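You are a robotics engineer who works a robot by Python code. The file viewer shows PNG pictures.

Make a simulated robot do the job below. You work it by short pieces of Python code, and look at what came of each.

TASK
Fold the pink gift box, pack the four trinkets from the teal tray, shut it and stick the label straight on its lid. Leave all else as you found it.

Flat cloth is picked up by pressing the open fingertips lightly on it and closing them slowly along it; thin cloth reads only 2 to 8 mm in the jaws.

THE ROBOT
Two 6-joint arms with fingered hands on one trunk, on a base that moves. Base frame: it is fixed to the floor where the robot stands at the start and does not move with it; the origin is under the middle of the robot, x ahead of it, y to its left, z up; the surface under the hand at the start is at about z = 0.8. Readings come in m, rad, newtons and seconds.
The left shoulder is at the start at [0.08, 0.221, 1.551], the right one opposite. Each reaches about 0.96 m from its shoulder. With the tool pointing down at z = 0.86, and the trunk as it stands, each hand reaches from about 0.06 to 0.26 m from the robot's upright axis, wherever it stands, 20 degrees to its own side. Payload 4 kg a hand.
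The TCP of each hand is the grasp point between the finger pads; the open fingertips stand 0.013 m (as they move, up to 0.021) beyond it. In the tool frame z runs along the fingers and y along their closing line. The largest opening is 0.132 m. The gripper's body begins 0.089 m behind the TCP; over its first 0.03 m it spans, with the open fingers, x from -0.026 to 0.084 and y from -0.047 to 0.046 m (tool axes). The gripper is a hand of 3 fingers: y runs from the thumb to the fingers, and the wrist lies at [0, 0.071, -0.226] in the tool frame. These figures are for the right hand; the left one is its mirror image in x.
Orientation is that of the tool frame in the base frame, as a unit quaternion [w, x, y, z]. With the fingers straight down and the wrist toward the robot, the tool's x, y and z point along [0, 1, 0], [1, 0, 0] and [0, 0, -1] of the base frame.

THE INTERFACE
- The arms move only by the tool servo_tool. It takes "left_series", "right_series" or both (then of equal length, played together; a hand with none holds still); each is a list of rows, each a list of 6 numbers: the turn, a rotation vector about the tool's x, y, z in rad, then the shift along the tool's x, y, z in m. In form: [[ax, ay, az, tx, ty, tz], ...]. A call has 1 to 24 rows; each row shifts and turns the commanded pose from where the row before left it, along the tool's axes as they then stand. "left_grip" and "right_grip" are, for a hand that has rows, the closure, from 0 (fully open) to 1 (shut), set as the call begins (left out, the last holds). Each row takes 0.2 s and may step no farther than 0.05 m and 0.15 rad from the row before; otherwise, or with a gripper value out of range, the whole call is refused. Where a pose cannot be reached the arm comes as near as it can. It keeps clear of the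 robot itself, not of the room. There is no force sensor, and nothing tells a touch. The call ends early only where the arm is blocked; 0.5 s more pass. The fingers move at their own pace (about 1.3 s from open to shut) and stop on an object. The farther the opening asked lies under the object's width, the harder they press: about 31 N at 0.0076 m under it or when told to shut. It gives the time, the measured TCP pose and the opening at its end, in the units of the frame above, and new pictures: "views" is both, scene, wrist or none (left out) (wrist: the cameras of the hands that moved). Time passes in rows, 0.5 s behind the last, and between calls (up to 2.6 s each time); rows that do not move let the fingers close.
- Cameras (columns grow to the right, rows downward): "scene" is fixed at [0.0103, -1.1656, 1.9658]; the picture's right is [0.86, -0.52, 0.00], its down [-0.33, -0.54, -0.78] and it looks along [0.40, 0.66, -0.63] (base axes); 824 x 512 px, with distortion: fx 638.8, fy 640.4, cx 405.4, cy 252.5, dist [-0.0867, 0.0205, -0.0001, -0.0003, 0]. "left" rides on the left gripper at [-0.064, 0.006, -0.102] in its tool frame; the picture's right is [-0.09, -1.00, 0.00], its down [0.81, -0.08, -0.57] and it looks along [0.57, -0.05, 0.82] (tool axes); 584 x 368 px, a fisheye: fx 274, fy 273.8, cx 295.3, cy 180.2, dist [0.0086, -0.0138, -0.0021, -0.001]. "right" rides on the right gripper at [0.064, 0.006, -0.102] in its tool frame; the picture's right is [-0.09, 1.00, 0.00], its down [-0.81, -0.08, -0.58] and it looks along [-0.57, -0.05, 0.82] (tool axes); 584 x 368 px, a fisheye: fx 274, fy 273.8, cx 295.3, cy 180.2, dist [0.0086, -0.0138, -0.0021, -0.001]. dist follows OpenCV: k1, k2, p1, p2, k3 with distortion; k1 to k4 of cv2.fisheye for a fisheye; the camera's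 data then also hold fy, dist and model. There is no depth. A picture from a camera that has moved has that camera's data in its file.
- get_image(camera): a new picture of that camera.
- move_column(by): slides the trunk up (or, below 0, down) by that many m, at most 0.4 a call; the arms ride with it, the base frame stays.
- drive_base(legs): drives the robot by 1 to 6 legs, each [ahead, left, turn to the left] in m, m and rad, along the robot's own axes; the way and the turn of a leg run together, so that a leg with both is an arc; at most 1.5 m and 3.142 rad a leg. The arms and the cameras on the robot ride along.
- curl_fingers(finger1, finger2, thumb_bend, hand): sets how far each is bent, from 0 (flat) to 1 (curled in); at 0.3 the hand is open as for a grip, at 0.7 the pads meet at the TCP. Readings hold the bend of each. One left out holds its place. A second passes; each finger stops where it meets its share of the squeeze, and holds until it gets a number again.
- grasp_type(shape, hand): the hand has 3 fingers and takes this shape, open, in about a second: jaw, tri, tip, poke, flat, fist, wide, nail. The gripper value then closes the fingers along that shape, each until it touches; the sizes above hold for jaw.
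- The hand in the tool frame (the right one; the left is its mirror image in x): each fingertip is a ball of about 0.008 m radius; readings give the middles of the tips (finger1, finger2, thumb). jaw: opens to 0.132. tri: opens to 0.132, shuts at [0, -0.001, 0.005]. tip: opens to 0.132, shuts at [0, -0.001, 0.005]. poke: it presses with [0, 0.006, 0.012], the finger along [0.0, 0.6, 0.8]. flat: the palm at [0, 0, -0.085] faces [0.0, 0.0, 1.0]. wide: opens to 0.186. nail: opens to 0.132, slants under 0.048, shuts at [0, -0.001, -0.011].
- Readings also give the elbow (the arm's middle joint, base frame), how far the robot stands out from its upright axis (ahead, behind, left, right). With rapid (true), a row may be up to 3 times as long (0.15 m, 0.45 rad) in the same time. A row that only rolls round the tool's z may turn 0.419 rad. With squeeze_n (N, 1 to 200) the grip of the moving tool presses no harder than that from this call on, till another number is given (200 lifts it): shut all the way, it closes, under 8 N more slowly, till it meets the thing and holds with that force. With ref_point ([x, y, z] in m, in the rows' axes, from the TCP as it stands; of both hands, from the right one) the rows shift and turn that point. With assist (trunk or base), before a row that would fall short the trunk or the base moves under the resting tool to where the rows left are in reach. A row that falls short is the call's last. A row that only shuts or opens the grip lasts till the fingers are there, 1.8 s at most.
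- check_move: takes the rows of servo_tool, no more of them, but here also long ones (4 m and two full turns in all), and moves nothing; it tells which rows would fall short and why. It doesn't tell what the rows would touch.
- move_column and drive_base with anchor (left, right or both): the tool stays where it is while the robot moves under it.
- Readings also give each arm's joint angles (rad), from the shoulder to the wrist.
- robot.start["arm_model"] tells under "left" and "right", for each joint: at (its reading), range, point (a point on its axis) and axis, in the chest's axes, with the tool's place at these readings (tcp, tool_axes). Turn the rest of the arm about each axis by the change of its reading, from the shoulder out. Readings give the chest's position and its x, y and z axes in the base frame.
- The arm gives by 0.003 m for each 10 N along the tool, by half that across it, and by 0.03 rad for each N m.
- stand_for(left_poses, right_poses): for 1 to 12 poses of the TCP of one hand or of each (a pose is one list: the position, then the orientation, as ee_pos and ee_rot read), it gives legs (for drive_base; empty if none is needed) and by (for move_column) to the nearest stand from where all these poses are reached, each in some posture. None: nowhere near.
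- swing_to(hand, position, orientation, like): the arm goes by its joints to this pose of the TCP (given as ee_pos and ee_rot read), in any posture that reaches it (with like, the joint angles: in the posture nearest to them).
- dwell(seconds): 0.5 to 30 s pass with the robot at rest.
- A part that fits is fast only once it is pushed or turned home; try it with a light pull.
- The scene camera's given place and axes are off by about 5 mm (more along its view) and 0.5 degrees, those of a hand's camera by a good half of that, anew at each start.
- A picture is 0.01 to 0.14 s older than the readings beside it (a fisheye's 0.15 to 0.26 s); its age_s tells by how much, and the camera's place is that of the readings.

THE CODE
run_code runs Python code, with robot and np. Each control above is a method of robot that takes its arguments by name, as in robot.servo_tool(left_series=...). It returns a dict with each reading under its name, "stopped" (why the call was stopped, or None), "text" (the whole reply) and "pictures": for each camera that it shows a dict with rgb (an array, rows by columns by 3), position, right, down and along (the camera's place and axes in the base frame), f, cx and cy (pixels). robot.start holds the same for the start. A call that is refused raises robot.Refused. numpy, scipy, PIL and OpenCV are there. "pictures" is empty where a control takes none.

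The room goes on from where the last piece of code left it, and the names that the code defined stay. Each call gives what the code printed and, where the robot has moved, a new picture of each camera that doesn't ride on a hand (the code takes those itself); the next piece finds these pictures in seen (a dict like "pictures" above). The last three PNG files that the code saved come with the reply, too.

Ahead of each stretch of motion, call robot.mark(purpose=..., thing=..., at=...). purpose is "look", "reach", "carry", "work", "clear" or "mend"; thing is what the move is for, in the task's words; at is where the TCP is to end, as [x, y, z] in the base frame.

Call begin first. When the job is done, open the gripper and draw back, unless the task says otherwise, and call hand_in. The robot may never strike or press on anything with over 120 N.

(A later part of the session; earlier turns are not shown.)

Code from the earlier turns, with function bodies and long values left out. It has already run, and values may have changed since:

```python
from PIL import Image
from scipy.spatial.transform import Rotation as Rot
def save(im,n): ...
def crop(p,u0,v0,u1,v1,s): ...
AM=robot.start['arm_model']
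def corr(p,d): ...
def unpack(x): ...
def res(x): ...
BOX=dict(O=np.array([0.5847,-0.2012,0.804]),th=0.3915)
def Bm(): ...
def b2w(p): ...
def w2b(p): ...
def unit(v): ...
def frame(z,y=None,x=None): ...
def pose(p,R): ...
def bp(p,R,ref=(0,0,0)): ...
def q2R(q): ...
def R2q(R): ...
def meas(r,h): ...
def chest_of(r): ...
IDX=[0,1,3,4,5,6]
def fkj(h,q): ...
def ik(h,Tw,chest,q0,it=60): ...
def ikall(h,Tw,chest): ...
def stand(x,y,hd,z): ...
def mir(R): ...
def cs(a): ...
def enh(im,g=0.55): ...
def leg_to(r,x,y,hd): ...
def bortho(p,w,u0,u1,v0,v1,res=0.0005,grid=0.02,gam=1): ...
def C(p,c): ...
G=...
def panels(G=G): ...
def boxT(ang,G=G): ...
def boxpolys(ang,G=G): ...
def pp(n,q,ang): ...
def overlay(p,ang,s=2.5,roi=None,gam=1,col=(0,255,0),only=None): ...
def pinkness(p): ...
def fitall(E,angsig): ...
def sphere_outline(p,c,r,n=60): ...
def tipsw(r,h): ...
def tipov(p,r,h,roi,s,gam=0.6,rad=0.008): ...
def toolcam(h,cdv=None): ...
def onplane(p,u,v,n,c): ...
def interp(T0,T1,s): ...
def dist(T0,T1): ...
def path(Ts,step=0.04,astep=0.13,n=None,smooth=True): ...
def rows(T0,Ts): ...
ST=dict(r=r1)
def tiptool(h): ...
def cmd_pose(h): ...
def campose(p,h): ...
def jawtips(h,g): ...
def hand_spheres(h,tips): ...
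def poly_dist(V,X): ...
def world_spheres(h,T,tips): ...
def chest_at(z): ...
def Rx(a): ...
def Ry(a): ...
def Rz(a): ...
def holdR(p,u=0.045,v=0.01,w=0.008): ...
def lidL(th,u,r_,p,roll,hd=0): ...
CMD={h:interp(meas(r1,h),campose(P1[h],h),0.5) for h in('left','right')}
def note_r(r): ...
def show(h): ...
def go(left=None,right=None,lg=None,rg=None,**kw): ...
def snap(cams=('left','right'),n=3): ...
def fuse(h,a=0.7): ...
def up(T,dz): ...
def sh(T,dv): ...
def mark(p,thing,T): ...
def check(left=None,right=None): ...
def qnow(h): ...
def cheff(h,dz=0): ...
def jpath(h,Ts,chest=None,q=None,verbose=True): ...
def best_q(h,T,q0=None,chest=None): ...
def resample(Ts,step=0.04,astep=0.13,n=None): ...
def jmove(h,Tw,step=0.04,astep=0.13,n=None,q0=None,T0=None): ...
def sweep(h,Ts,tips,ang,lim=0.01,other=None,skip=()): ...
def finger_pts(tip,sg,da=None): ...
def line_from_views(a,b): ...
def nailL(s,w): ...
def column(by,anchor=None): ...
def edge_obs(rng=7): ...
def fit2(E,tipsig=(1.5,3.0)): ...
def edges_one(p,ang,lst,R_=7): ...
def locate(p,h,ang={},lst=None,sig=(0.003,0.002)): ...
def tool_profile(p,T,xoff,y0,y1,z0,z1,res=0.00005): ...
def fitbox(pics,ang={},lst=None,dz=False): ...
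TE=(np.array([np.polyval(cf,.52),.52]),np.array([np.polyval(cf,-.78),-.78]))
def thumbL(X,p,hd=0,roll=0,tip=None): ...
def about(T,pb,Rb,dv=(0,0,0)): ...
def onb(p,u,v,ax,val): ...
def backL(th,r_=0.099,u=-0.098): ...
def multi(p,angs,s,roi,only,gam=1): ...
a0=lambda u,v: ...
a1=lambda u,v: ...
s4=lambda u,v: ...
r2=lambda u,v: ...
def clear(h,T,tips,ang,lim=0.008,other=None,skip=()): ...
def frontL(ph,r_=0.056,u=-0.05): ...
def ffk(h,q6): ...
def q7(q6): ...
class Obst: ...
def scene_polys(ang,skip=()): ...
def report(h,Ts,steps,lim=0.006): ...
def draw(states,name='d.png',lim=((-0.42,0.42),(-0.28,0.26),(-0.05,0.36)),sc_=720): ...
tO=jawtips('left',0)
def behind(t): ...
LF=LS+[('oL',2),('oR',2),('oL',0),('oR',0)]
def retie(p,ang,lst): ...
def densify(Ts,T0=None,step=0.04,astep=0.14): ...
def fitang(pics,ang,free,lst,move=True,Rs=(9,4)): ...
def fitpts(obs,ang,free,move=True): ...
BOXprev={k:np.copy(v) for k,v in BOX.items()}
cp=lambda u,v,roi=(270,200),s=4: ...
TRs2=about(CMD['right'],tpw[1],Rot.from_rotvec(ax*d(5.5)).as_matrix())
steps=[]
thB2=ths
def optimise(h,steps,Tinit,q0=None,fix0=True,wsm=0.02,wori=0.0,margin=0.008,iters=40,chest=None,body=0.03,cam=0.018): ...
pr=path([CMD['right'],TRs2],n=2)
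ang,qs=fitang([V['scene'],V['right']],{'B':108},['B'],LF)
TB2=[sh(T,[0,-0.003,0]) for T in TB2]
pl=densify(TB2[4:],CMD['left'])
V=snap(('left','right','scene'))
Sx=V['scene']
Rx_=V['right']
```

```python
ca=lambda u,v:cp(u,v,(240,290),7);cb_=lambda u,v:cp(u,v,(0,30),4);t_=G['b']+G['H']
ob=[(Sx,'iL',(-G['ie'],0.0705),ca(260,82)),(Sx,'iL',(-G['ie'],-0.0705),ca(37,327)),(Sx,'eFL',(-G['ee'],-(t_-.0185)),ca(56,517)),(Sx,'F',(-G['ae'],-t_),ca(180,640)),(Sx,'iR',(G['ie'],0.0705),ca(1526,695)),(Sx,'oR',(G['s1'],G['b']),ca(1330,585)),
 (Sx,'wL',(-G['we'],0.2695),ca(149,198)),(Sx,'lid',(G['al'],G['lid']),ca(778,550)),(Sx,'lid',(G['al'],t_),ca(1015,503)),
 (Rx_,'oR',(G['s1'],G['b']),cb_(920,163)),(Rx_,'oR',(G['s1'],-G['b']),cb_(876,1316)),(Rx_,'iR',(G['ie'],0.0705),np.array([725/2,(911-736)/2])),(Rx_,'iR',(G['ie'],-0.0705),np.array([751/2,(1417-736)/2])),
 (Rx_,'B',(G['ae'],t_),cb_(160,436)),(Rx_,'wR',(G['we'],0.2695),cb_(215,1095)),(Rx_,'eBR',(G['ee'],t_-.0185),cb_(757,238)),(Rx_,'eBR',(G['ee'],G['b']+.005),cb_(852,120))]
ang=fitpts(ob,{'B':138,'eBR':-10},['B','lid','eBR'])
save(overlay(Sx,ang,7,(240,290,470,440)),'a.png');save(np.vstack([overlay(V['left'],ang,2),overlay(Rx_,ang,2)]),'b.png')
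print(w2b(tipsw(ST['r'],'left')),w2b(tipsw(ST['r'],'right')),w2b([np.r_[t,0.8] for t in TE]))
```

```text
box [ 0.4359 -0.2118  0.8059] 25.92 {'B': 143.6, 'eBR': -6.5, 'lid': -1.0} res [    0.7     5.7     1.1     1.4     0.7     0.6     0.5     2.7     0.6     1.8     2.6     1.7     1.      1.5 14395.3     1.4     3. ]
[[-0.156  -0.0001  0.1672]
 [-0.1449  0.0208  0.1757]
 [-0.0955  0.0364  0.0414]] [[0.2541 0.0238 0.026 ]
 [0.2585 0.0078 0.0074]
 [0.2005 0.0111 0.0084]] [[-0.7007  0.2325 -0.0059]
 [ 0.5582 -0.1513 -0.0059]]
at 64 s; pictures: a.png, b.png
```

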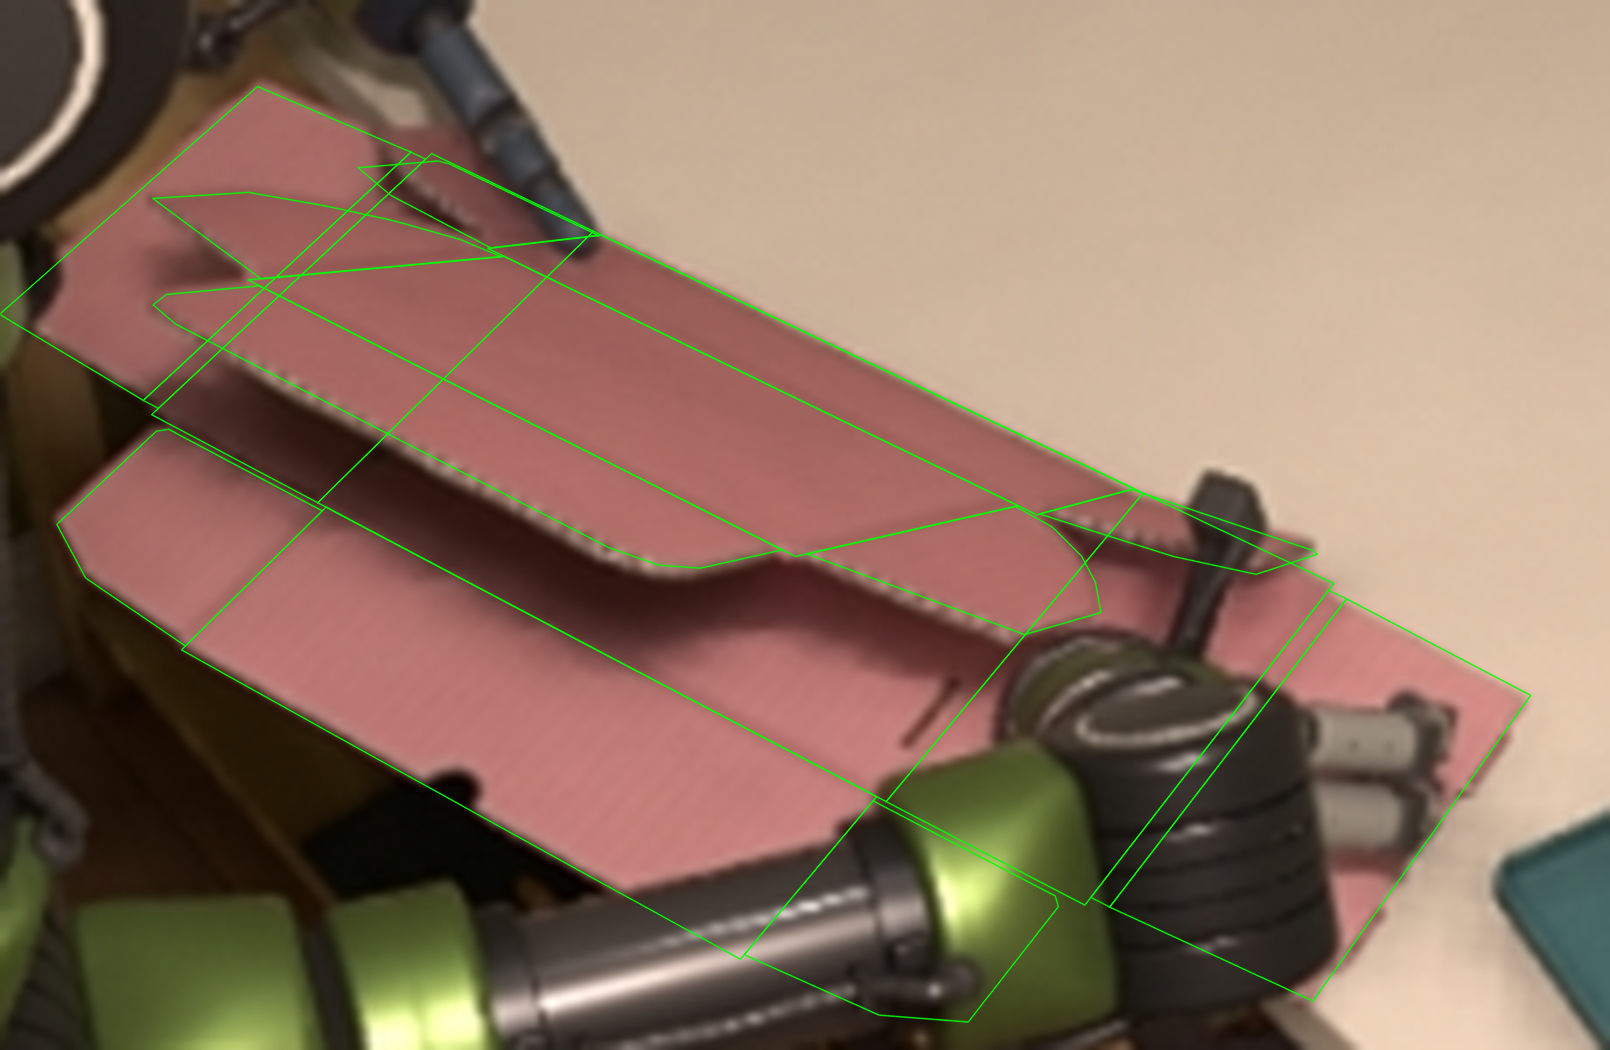

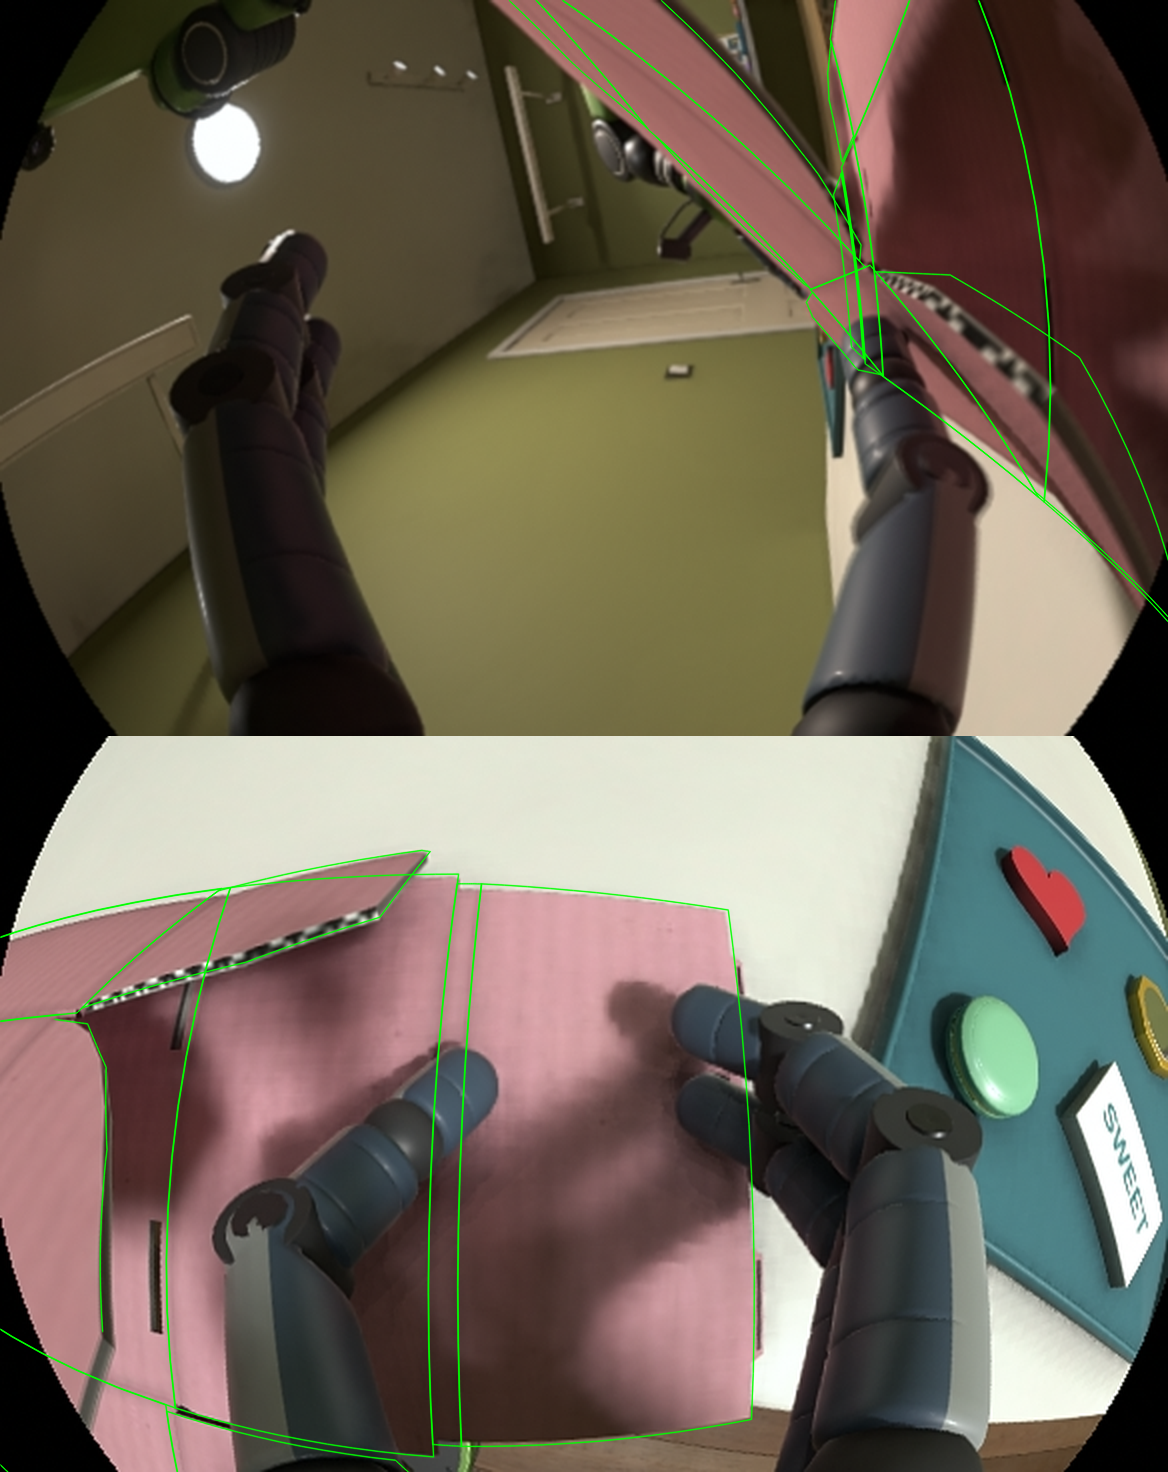

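```python
import inspect
P=snap(['scene','left','right'])
for k in P: print(k,P[k]['rgb'].shape)
print(BOX)
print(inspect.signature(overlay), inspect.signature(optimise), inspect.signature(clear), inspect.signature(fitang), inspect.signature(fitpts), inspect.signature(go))
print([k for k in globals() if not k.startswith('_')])
```

```text
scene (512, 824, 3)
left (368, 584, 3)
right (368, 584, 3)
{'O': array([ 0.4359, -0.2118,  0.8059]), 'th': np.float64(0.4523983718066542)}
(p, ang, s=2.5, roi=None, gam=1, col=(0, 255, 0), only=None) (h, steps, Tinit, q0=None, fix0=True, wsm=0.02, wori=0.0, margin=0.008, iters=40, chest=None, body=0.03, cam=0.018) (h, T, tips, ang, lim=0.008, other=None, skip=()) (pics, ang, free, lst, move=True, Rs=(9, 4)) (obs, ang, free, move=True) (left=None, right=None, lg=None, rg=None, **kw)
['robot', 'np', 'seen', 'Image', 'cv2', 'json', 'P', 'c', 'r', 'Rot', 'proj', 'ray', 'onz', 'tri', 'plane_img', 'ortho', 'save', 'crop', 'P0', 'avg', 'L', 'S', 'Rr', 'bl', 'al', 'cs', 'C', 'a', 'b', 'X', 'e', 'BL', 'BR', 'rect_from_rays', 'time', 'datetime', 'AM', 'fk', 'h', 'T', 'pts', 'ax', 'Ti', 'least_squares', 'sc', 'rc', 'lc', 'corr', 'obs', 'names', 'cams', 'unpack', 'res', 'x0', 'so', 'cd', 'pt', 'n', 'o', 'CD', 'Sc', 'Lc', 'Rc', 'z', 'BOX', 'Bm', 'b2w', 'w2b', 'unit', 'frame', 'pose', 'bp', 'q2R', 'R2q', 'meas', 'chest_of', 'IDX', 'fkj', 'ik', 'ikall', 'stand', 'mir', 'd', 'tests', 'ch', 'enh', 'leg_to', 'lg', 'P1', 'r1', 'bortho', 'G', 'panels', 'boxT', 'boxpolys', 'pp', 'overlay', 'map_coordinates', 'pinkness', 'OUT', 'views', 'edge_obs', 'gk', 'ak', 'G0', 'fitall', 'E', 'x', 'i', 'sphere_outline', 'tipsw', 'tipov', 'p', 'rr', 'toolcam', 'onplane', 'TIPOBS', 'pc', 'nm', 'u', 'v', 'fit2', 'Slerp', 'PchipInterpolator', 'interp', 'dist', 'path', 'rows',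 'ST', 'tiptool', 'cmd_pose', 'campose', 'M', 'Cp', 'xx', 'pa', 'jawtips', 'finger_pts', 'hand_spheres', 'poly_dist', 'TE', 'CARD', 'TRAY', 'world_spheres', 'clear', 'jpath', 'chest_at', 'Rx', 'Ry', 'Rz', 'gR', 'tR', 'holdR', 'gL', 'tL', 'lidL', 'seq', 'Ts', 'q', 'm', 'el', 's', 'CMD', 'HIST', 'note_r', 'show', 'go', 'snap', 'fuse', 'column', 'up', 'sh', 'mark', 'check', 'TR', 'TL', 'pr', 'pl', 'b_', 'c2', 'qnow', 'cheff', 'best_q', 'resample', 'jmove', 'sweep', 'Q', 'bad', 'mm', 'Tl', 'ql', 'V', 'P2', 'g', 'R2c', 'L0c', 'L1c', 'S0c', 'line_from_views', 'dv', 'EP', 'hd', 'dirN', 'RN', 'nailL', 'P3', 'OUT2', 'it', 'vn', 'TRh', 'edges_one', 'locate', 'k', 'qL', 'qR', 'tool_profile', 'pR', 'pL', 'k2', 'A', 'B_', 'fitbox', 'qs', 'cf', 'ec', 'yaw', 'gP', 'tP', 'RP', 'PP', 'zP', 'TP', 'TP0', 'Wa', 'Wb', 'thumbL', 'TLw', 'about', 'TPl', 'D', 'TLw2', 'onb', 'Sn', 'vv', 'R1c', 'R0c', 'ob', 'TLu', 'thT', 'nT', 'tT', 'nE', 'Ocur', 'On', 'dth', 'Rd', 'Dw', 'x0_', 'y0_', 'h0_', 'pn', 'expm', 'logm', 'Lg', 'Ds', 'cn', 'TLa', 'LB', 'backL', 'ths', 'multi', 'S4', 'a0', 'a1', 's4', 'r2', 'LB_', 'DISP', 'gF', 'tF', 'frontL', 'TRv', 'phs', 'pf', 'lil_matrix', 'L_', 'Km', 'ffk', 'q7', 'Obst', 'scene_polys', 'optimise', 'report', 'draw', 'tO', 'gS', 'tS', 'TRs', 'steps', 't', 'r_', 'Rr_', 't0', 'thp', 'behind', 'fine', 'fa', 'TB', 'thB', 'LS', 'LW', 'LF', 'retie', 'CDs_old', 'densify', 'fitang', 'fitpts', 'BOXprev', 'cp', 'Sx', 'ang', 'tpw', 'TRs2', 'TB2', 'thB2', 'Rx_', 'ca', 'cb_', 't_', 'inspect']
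at 65 s; pictures: none, as the robot has not moved
```

```python
save(np.array(Image.fromarray(P['scene']['rgb']).resize((1648,1024),Image.LANCZOS)),'s.png') if False else None
Image.fromarray(P['scene']['rgb']).resize((1648,1024),Image.LANCZOS).save('s.png')
Image.fromarray(P['left']['rgb']).resize((1168,736),Image.LANCZOS).save('l.png')
Image.fromarray(P['right']['rgb']).resize((1168,736),Image.LANCZOS).save('r.png')
print(ang)
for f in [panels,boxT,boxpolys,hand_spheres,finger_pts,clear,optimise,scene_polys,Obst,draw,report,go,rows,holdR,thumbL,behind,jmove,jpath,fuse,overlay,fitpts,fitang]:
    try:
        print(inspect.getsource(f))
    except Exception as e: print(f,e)
```

```text
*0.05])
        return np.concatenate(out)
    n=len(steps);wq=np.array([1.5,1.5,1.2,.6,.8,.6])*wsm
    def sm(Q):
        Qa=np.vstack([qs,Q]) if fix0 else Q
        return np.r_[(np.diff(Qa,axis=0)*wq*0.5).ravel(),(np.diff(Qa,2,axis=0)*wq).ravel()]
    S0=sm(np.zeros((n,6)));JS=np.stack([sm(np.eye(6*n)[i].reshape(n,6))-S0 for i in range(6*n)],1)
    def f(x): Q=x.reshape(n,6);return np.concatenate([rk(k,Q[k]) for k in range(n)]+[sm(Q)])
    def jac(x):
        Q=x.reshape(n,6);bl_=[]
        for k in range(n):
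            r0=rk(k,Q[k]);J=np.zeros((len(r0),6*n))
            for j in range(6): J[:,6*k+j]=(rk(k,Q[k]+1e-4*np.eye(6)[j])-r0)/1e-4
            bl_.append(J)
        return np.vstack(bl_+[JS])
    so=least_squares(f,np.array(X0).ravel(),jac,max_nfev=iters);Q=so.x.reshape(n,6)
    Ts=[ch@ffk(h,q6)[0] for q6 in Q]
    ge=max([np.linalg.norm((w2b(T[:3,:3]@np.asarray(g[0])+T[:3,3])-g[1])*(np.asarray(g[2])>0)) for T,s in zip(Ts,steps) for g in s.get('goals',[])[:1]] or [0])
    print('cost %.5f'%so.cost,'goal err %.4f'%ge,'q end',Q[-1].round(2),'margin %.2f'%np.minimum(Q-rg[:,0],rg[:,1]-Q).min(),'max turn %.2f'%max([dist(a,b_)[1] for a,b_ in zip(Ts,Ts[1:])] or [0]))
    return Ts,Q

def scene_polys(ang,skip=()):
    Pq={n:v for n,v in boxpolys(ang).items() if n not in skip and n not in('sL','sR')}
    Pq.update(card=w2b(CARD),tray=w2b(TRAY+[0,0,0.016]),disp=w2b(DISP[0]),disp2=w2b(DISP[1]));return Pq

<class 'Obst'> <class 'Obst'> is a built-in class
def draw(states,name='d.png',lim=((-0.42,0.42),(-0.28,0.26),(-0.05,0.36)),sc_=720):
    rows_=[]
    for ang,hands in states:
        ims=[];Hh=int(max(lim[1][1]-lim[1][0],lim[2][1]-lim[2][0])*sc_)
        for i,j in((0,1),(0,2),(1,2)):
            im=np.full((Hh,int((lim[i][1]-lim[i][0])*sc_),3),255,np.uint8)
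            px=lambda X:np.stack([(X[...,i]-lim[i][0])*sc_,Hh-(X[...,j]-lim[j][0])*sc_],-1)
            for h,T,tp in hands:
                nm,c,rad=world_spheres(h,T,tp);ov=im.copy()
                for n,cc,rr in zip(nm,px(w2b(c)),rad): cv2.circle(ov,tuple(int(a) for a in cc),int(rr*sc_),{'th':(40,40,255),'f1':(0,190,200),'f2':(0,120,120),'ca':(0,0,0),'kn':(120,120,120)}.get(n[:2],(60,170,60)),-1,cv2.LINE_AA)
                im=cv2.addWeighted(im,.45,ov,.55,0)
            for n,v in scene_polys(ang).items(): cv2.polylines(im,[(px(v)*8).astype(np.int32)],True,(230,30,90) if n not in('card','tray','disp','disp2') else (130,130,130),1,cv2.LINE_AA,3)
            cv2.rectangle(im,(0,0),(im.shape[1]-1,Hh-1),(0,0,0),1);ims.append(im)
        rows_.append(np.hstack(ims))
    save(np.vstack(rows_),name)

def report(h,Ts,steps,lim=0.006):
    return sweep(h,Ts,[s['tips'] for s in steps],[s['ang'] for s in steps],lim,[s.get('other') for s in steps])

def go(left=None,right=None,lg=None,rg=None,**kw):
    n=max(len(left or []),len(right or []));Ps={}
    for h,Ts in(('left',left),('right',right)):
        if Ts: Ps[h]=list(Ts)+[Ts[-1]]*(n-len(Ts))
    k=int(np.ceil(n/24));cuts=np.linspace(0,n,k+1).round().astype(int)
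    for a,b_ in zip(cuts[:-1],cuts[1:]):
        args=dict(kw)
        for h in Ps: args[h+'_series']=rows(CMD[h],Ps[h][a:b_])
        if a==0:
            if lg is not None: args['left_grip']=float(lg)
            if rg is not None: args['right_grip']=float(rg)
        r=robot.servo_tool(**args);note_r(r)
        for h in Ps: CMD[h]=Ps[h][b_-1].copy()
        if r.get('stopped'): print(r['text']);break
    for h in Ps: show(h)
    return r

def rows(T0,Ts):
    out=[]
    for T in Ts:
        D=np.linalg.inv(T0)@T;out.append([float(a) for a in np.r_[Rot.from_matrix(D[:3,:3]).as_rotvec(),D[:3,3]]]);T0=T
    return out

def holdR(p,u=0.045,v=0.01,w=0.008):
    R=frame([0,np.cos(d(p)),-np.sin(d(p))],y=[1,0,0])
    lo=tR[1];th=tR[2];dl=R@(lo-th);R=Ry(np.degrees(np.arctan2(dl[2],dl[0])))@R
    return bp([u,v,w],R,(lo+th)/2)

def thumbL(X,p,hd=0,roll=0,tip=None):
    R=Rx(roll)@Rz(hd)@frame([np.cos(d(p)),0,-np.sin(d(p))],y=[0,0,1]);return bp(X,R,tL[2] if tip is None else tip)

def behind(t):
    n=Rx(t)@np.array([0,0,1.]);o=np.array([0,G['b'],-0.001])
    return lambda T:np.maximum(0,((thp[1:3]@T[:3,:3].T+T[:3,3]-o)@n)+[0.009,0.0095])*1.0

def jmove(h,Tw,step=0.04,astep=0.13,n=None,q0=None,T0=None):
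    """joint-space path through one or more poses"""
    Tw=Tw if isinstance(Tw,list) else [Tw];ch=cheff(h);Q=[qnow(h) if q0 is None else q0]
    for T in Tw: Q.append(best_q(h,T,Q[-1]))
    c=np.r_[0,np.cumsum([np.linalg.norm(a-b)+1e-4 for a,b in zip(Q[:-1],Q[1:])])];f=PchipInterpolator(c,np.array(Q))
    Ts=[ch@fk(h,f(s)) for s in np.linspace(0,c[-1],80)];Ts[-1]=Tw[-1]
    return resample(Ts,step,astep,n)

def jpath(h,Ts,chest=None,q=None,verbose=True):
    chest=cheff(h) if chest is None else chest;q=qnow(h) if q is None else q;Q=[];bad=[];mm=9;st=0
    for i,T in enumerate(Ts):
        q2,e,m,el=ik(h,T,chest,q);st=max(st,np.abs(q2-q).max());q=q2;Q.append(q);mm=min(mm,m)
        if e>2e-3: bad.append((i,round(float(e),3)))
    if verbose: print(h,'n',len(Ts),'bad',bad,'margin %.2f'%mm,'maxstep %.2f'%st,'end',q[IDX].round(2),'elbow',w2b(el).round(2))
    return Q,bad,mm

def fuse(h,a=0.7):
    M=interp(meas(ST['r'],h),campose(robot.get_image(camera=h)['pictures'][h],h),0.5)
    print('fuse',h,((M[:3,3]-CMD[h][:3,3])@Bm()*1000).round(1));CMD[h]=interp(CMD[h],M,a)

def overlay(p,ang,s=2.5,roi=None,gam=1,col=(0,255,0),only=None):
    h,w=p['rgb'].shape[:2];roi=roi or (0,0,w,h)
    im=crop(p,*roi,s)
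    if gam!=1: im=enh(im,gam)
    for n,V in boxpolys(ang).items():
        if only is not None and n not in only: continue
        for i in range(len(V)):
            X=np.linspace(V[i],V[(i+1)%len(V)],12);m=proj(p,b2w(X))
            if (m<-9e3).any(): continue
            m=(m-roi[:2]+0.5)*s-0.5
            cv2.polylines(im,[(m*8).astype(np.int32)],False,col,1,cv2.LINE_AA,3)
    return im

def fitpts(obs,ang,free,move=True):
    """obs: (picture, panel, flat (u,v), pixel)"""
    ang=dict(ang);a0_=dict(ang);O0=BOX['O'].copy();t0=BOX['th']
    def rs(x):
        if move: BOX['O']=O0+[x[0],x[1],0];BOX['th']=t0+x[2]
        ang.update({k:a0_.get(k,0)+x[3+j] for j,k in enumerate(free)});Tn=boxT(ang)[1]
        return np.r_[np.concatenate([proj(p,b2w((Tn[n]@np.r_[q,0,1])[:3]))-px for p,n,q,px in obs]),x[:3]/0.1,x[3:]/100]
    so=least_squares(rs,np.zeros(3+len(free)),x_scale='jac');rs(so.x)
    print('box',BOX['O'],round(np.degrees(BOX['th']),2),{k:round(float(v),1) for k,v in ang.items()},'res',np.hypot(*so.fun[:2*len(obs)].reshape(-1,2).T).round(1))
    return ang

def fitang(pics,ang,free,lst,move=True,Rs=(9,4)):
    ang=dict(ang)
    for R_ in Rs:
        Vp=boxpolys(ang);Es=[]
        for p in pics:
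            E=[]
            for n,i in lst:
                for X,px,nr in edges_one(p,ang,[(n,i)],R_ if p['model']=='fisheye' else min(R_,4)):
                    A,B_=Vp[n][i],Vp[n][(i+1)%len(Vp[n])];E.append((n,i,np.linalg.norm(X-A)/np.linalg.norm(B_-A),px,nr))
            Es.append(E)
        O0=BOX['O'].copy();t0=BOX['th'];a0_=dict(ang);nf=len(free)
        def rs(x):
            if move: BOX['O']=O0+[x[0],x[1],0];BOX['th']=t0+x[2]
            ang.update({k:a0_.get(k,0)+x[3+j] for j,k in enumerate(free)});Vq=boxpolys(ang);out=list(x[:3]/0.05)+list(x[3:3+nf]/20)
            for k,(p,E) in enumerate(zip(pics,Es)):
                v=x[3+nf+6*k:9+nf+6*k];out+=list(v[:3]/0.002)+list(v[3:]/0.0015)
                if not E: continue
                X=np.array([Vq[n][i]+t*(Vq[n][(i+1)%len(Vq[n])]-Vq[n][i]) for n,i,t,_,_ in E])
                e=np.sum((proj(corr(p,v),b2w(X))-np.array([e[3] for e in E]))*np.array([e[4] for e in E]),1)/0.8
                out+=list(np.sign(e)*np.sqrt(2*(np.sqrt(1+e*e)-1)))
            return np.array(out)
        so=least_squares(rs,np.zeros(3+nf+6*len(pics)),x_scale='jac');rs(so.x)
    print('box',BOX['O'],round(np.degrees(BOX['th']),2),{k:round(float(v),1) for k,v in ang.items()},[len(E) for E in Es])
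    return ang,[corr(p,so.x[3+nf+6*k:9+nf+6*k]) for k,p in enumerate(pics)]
at 65 s; pictures: s.png, l.png, r.png
```

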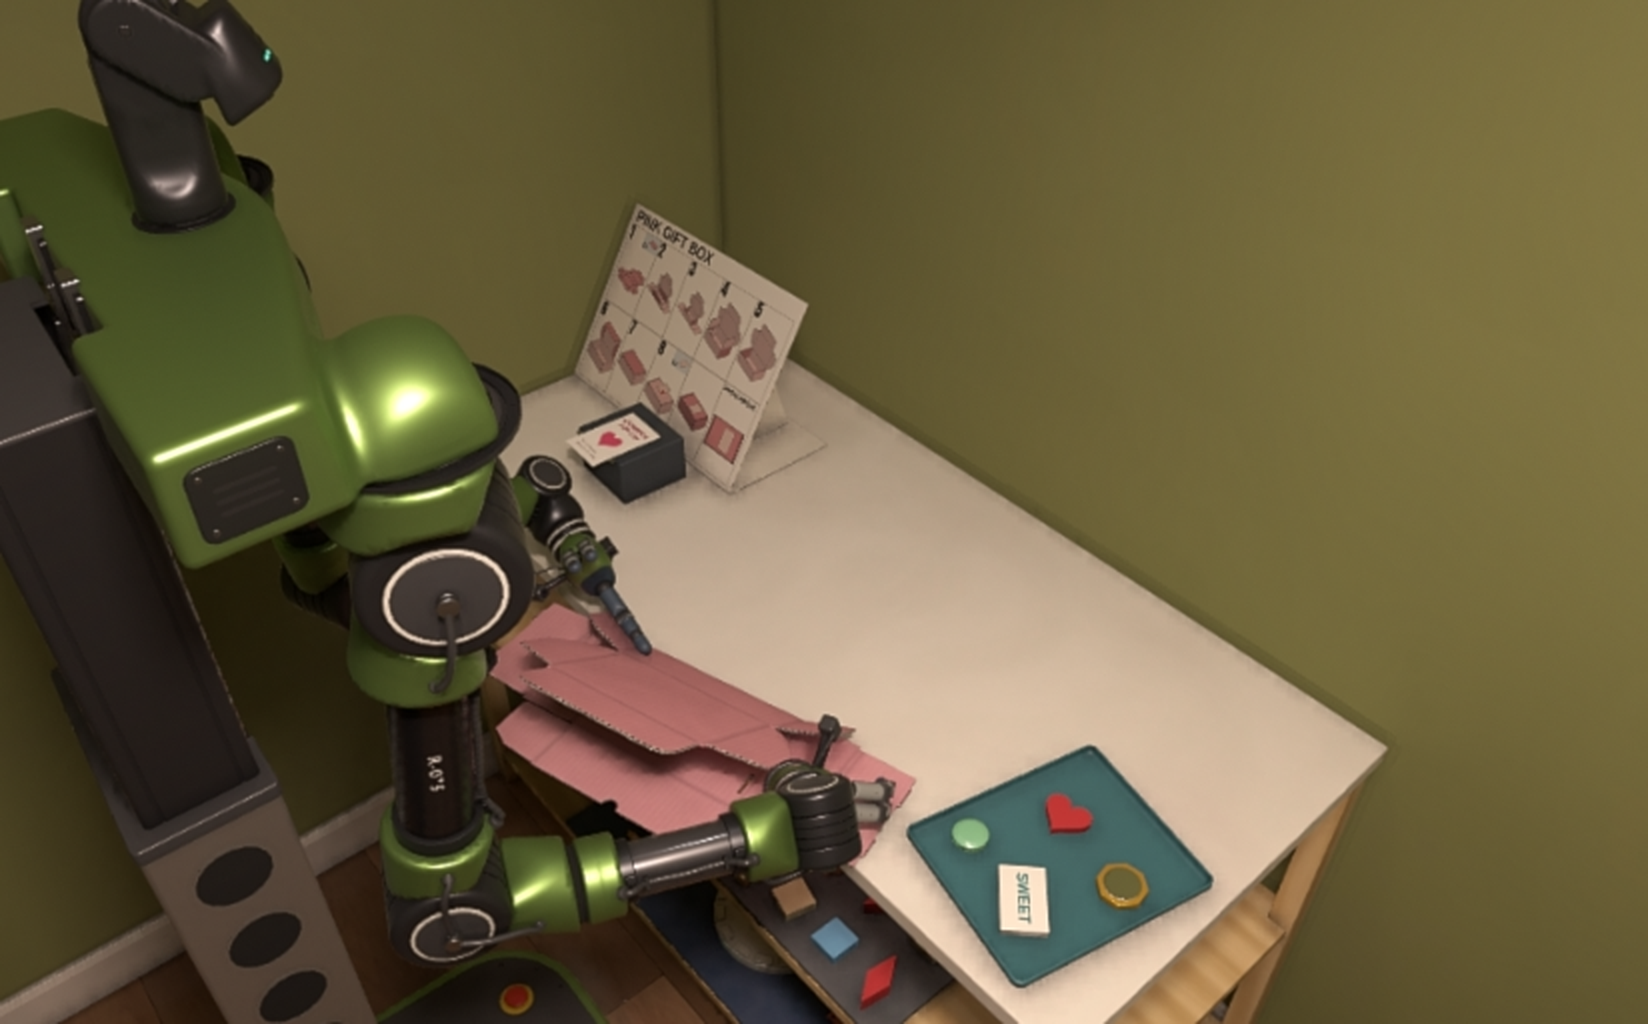

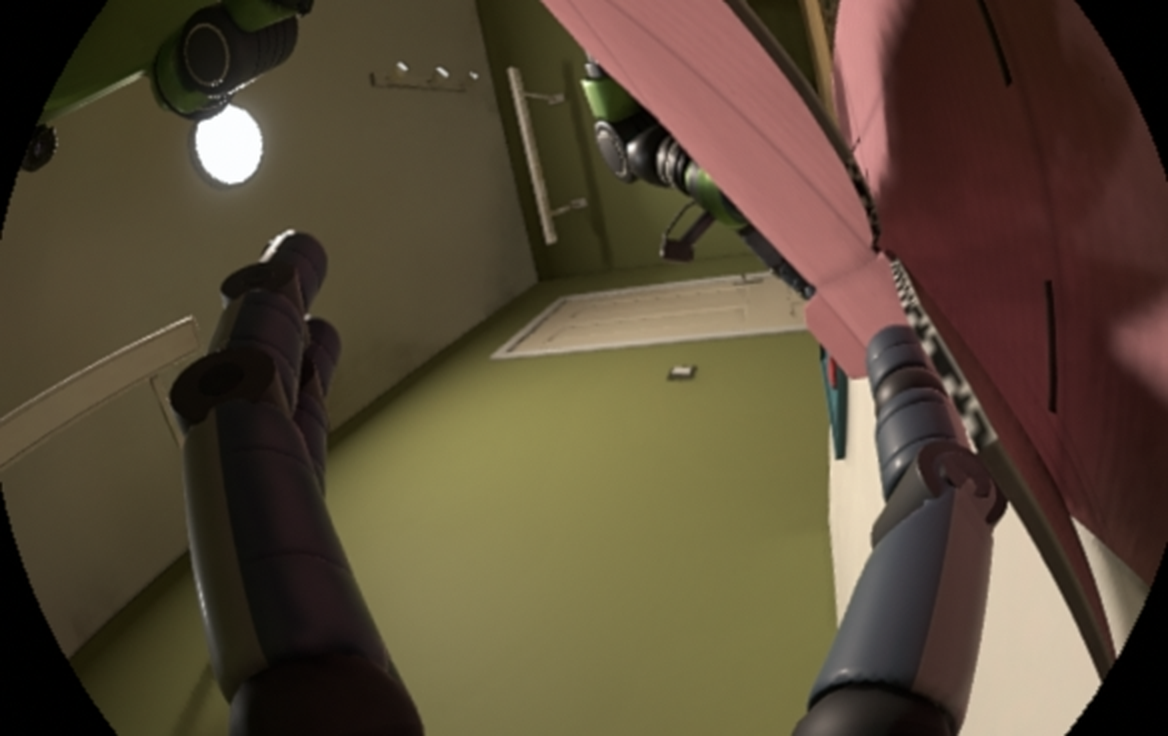

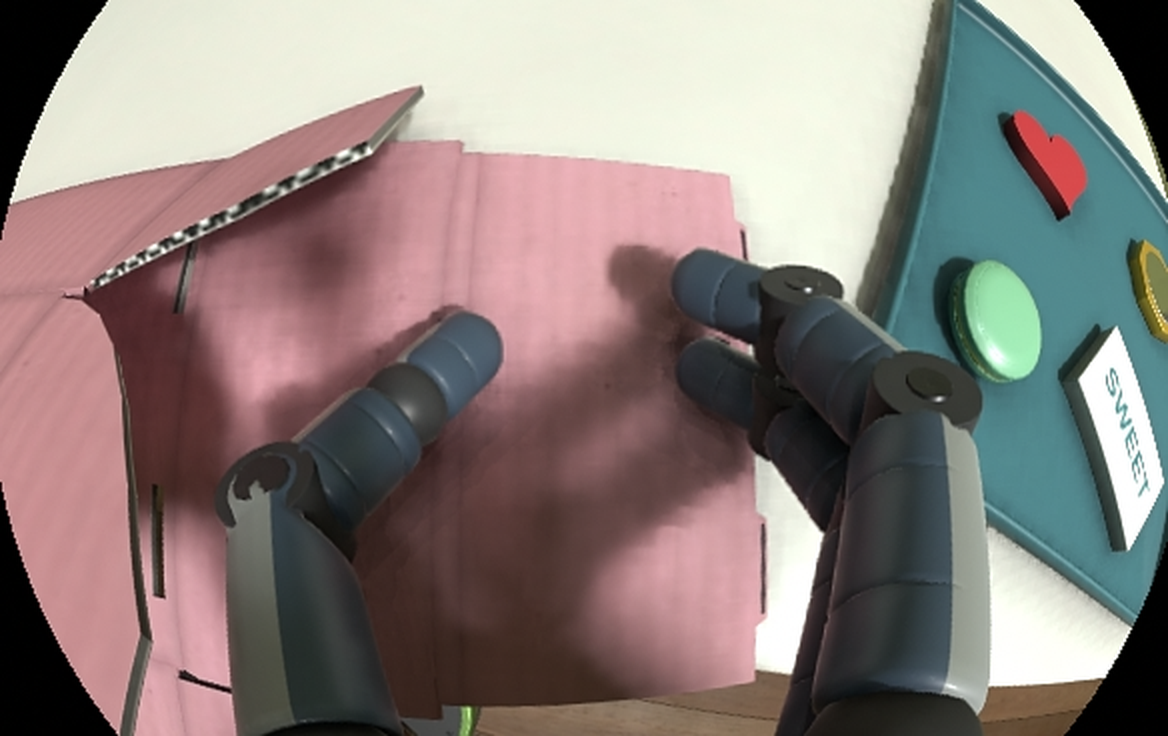

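```python
print(len(steps),[ (round(float(t),0)) for t in thB2]); print({k:v for k,v in steps[-1].items() if k not in('other','tips')})
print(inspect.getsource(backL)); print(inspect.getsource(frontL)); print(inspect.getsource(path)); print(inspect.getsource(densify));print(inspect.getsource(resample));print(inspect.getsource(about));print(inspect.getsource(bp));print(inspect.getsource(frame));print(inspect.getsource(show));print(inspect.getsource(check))
print(tO, tiptool(ST['r'],'left') if True else 0)
print(w2b(CMD['left'][:3,3]),Bm().T@CMD['left'][:3,:3]); show('left'); show('right')
print(BOXprev)
print(np.array(AM['left']['range'])[IDX],np.array(AM['right']['range'])[IDX])
draw([(ang,[('left',CMD['left'],tO),('right',meas(ST['r'],'right'),jawtips('right',.72))])])
```

```text
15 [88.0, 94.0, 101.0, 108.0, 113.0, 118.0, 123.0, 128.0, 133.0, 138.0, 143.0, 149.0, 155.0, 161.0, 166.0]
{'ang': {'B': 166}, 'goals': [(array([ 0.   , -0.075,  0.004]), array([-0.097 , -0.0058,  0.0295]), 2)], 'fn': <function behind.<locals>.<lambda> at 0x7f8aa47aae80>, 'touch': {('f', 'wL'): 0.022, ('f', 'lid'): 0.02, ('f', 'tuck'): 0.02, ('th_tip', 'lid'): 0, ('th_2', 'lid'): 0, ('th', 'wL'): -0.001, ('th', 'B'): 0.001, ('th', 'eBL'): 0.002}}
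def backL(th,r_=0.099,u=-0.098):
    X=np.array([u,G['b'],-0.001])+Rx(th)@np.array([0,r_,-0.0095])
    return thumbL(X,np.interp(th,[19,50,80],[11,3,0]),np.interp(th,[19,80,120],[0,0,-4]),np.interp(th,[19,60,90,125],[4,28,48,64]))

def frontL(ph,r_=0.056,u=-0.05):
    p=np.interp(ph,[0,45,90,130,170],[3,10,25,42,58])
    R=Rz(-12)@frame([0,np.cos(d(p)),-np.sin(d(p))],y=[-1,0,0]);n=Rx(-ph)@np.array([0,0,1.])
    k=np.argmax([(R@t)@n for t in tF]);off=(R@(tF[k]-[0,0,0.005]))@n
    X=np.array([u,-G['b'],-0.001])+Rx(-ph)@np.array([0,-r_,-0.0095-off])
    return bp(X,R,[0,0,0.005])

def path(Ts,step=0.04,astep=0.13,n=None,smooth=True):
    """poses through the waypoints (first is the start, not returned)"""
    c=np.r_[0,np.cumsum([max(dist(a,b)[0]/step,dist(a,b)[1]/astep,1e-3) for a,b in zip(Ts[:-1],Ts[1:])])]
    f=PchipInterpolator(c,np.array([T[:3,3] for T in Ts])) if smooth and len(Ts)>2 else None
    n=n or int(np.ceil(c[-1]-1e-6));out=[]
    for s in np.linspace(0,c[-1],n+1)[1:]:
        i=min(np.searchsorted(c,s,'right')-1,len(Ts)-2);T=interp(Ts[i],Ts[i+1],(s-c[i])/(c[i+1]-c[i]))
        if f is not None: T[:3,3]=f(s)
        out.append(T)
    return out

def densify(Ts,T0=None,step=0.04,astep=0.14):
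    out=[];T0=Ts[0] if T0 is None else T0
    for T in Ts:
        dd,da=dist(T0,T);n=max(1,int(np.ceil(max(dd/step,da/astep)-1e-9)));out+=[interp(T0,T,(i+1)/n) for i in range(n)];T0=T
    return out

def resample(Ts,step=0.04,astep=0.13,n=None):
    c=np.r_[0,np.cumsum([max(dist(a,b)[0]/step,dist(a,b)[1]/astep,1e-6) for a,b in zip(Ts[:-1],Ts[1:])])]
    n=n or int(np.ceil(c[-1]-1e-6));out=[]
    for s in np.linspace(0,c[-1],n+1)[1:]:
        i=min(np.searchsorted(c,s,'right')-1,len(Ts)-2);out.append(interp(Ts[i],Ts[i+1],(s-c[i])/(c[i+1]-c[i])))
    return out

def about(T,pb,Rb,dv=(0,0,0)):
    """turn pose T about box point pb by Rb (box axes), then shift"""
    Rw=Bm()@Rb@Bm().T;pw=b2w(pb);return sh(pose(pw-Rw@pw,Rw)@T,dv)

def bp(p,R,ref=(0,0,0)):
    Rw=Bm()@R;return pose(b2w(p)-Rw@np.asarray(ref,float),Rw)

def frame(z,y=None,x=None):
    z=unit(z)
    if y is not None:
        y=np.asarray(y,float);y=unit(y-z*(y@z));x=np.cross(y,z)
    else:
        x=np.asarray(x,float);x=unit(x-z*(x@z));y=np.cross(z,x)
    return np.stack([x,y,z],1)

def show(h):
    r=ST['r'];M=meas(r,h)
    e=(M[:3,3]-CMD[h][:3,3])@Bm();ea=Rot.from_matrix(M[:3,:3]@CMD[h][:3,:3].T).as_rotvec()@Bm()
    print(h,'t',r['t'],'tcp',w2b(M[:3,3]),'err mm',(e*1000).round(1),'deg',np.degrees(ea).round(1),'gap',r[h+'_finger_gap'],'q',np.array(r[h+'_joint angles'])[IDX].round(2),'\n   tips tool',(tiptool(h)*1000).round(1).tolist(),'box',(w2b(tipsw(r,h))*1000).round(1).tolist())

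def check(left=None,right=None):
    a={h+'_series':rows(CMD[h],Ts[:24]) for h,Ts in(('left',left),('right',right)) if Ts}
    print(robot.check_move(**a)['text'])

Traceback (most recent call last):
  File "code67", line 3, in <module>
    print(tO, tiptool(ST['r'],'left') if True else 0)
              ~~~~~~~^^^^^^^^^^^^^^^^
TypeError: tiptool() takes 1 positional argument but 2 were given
at 65 s; pictures: none, as the robot has not moved
```

```python
print(tO, tiptool('left'))
print(w2b(CMD['left'][:3,3]),Bm().T@CMD['left'][:3,:3]); show('left'); show('right')
print(BOXprev)
print(np.array(AM['left']['range'])[IDX],np.array(AM['right']['range'])[IDX])
print(Bm().T@CMD['right'][:3,:3])
draw([(ang,[('left',CMD['left'],tO),('right',meas(ST['r'],'right'),jawtips('right',.72))])])
```

```text
[[-0.012  0.074  0.005]
 [ 0.012  0.074  0.005]
 [ 0.    -0.075  0.004]] [[-0.0128  0.0742  0.0049]
 [ 0.0123  0.0739  0.0054]
 [-0.0001 -0.0695  0.0073]]
[-0.125   0.0284  0.0975] [[ 0.4326 -0.353   0.8296]
 [ 0.8383 -0.1811 -0.5142]
 [ 0.3318  0.9179  0.2176]]
left t 63.4 tcp [-0.1272  0.0272  0.103 ] err mm [-2.3 -1.2  5.5] deg [ 0.4 -1.1  0.2] gap 0.1321 q [ 0.4   0.01  1.36  1.06 -1.82 -2.31] 
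   tips tool [[-12.8, 74.2, 4.9], [12.3, 73.9, 5.4], [-0.1, -69.5, 7.3]] box [[-156.0, -0.1, 167.2], [-144.9, 20.8, 175.7], [-95.5, 36.4, 41.4]]
right t 63.4 tcp [0.2297 0.0102 0.016 ] err mm [-1.8 -0.6 11.8] deg [1.  1.4 0.2] gap 0.0379 q [ 0.35 -0.26  1.8   0.91 -1.48  0.4 ] 
   tips tool [[12.2, 26.6, 5.6], [-12.8, 26.7, 6.0], [0.0, -29.9, 3.5]] box [[254.1, 23.8, 26.0], [258.5, 7.8, 7.4], [200.5, 11.1, 8.4]]
{'O': array([ 0.5052, -0.1831,  0.8059]), 'th': array(0.1283)}
[[-1.8675  1.8675]
 [-1.1519  2.1642]
 [ 0.0349  2.5656]
 [-2.8623  2.8623]
 [-2.0071  2.0071]
 [-3.002   3.002 ]] [[-1.8675  1.8675]
 [-1.1519  2.1642]
 [ 0.0349  2.5656]
 [-2.8623  2.8623]
 [-2.0071  2.0071]
 [-3.002   3.002 ]]
[[-0.1852  0.9782  0.0944]
 [ 0.6687  0.055   0.7415]
 [ 0.7201  0.2005 -0.6642]]
at 65 s; pictures: d.png
```

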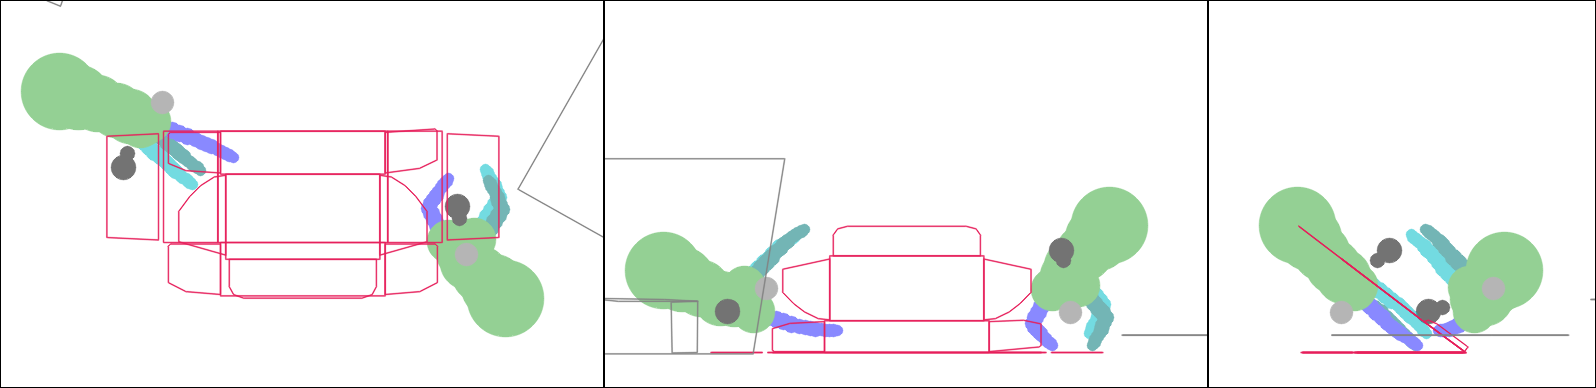

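```python
thB3=[138,131,124,117,110,102,94,86,78,70,62]
def Xb(t,r_=0.056,u=-0.1): return np.array([u,G['b'],-0.001])+Rx(t)@np.array([0,r_,-0.0095])
steps=[dict(tips=tO,ang={'B':t},goals=[(tO[2],Xb(t,0.056,np.interp(t,[62,124,143],[-0.108,-0.106,-0.097])),2)],fn=behind(t),
  touch={('f','wL'):0.016,('f','lid'):0.02,('f','tuck'):0.02,('th_tip','lid'):0,('th_2','lid'):0,('th','wL'):-0.001,('th','B'):0.001,('th','eBL'):0.002}) for t in thB3]
Dm=pose(BOX['O'],Bm())@np.linalg.inv(pose(BOXprev['O'],Rot.from_rotvec([0,0,float(BOXprev['th'])-BOX['th']]).as_matrix()@Bm()))
Ti_=[Dm@TB2[int(np.argmin(np.abs(np.array(thB2)-t)))] for t in thB3]
for T,s in zip(Ti_,steps): T[:3,3]+=b2w(s['goals'][0][1])-(T[:3,:3]@tO[2]+T[:3,3])
TB3,Q=optimise('left',steps,Ti_,wsm=0.015)
print(Q.round(2)); print(report('left',TB3,steps,0.012))
for T in TB3: print(w2b(tO@T[:3,:3].T+T[:3,3]).round(3).tolist(), w2b(T[:3,:3]@[0,0.071,-0.226]+T[:3,3]).round(3))
draw([({'B':thB3[i]},[('left',TB3[i],tO)]) for i in (2,5,10)])
```

```text
cost 0.00000 goal err 0.0001 q end [ 0.46  0.13  1.2   1.21 -1.73 -2.74] margin 0.18 max turn 0.15
[[ 0.44  0.01  1.33  1.16 -1.83 -2.49]
 [ 0.46  0.02  1.3   1.21 -1.82 -2.63]
 [ 0.47  0.04  1.26  1.24 -1.83 -2.75]
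 [ 0.47  0.06  1.23  1.27 -1.83 -2.82]
 [ 0.47  0.08  1.21  1.27 -1.82 -2.82]
 [ 0.47  0.09  1.2   1.27 -1.81 -2.82]
 [ 0.47  0.1   1.2   1.27 -1.8  -2.8 ]
 [ 0.47  0.11  1.2   1.26 -1.78 -2.79]
 [ 0.47  0.12  1.2   1.24 -1.77 -2.78]
 [ 0.47  0.12  1.2   1.23 -1.75 -2.76]
 [ 0.46  0.13  1.2   1.21 -1.73 -2.74]]
{'B:th_2': (2, 0), 'B:th_tip': (1, 0), 'eBL:th_1': (8, 0), 'eBL:th_2': (3, 1), 'eBL:th_tip': (4, 2), 'iL:cam': (8, 3)}
[[-0.174, -0.011, 0.161], [-0.165, 0.007, 0.173], [-0.099, 0.042, 0.044]] [-0.351  0.127  0.105]
[[-0.188, -0.019, 0.151], [-0.179, -0.002, 0.166], [-0.103, 0.048, 0.048]] [-0.358  0.129  0.098]
[[-0.198, -0.021, 0.142], [-0.19, -0.006, 0.159], [-0.106, 0.054, 0.051]] [-0.363  0.134  0.094]
[[-0.202, -0.019, 0.137], [-0.195, -0.005, 0.155], [-0.106, 0.06, 0.053]] [-0.364  0.14   0.092]
[[-0.202, -0.013, 0.138], [-0.195, 0.002, 0.156], [-0.106, 0.067, 0.055]] [-0.365  0.145  0.092]
[[-0.201, -0.006, 0.139], [-0.194, 0.008, 0.157], [-0.107, 0.075, 0.056]] [-0.366  0.15   0.094]
[[-0.199, 0.001, 0.14], [-0.192, 0.015, 0.158], [-0.107, 0.083, 0.056]] [-0.366  0.155  0.097]
[[-0.197, 0.008, 0.141], [-0.19, 0.022, 0.158], [-0.107, 0.091, 0.054]] [-0.367  0.159  0.1  ]
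[[-0.194, 0.014, 0.14], [-0.186, 0.029, 0.158], [-0.107, 0.098, 0.052]] [-0.367  0.162  0.103]
[[-0.19, 0.02, 0.139], [-0.183, 0.035, 0.157], [-0.108, 0.105, 0.048]] [-0.367  0.165  0.106]
[[-0.187, 0.026, 0.138], [-0.179, 0.041, 0.155], [-0.108, 0.112, 0.044]] [-0.367  0.168  0.108]
at 65 s; pictures: d.png
```

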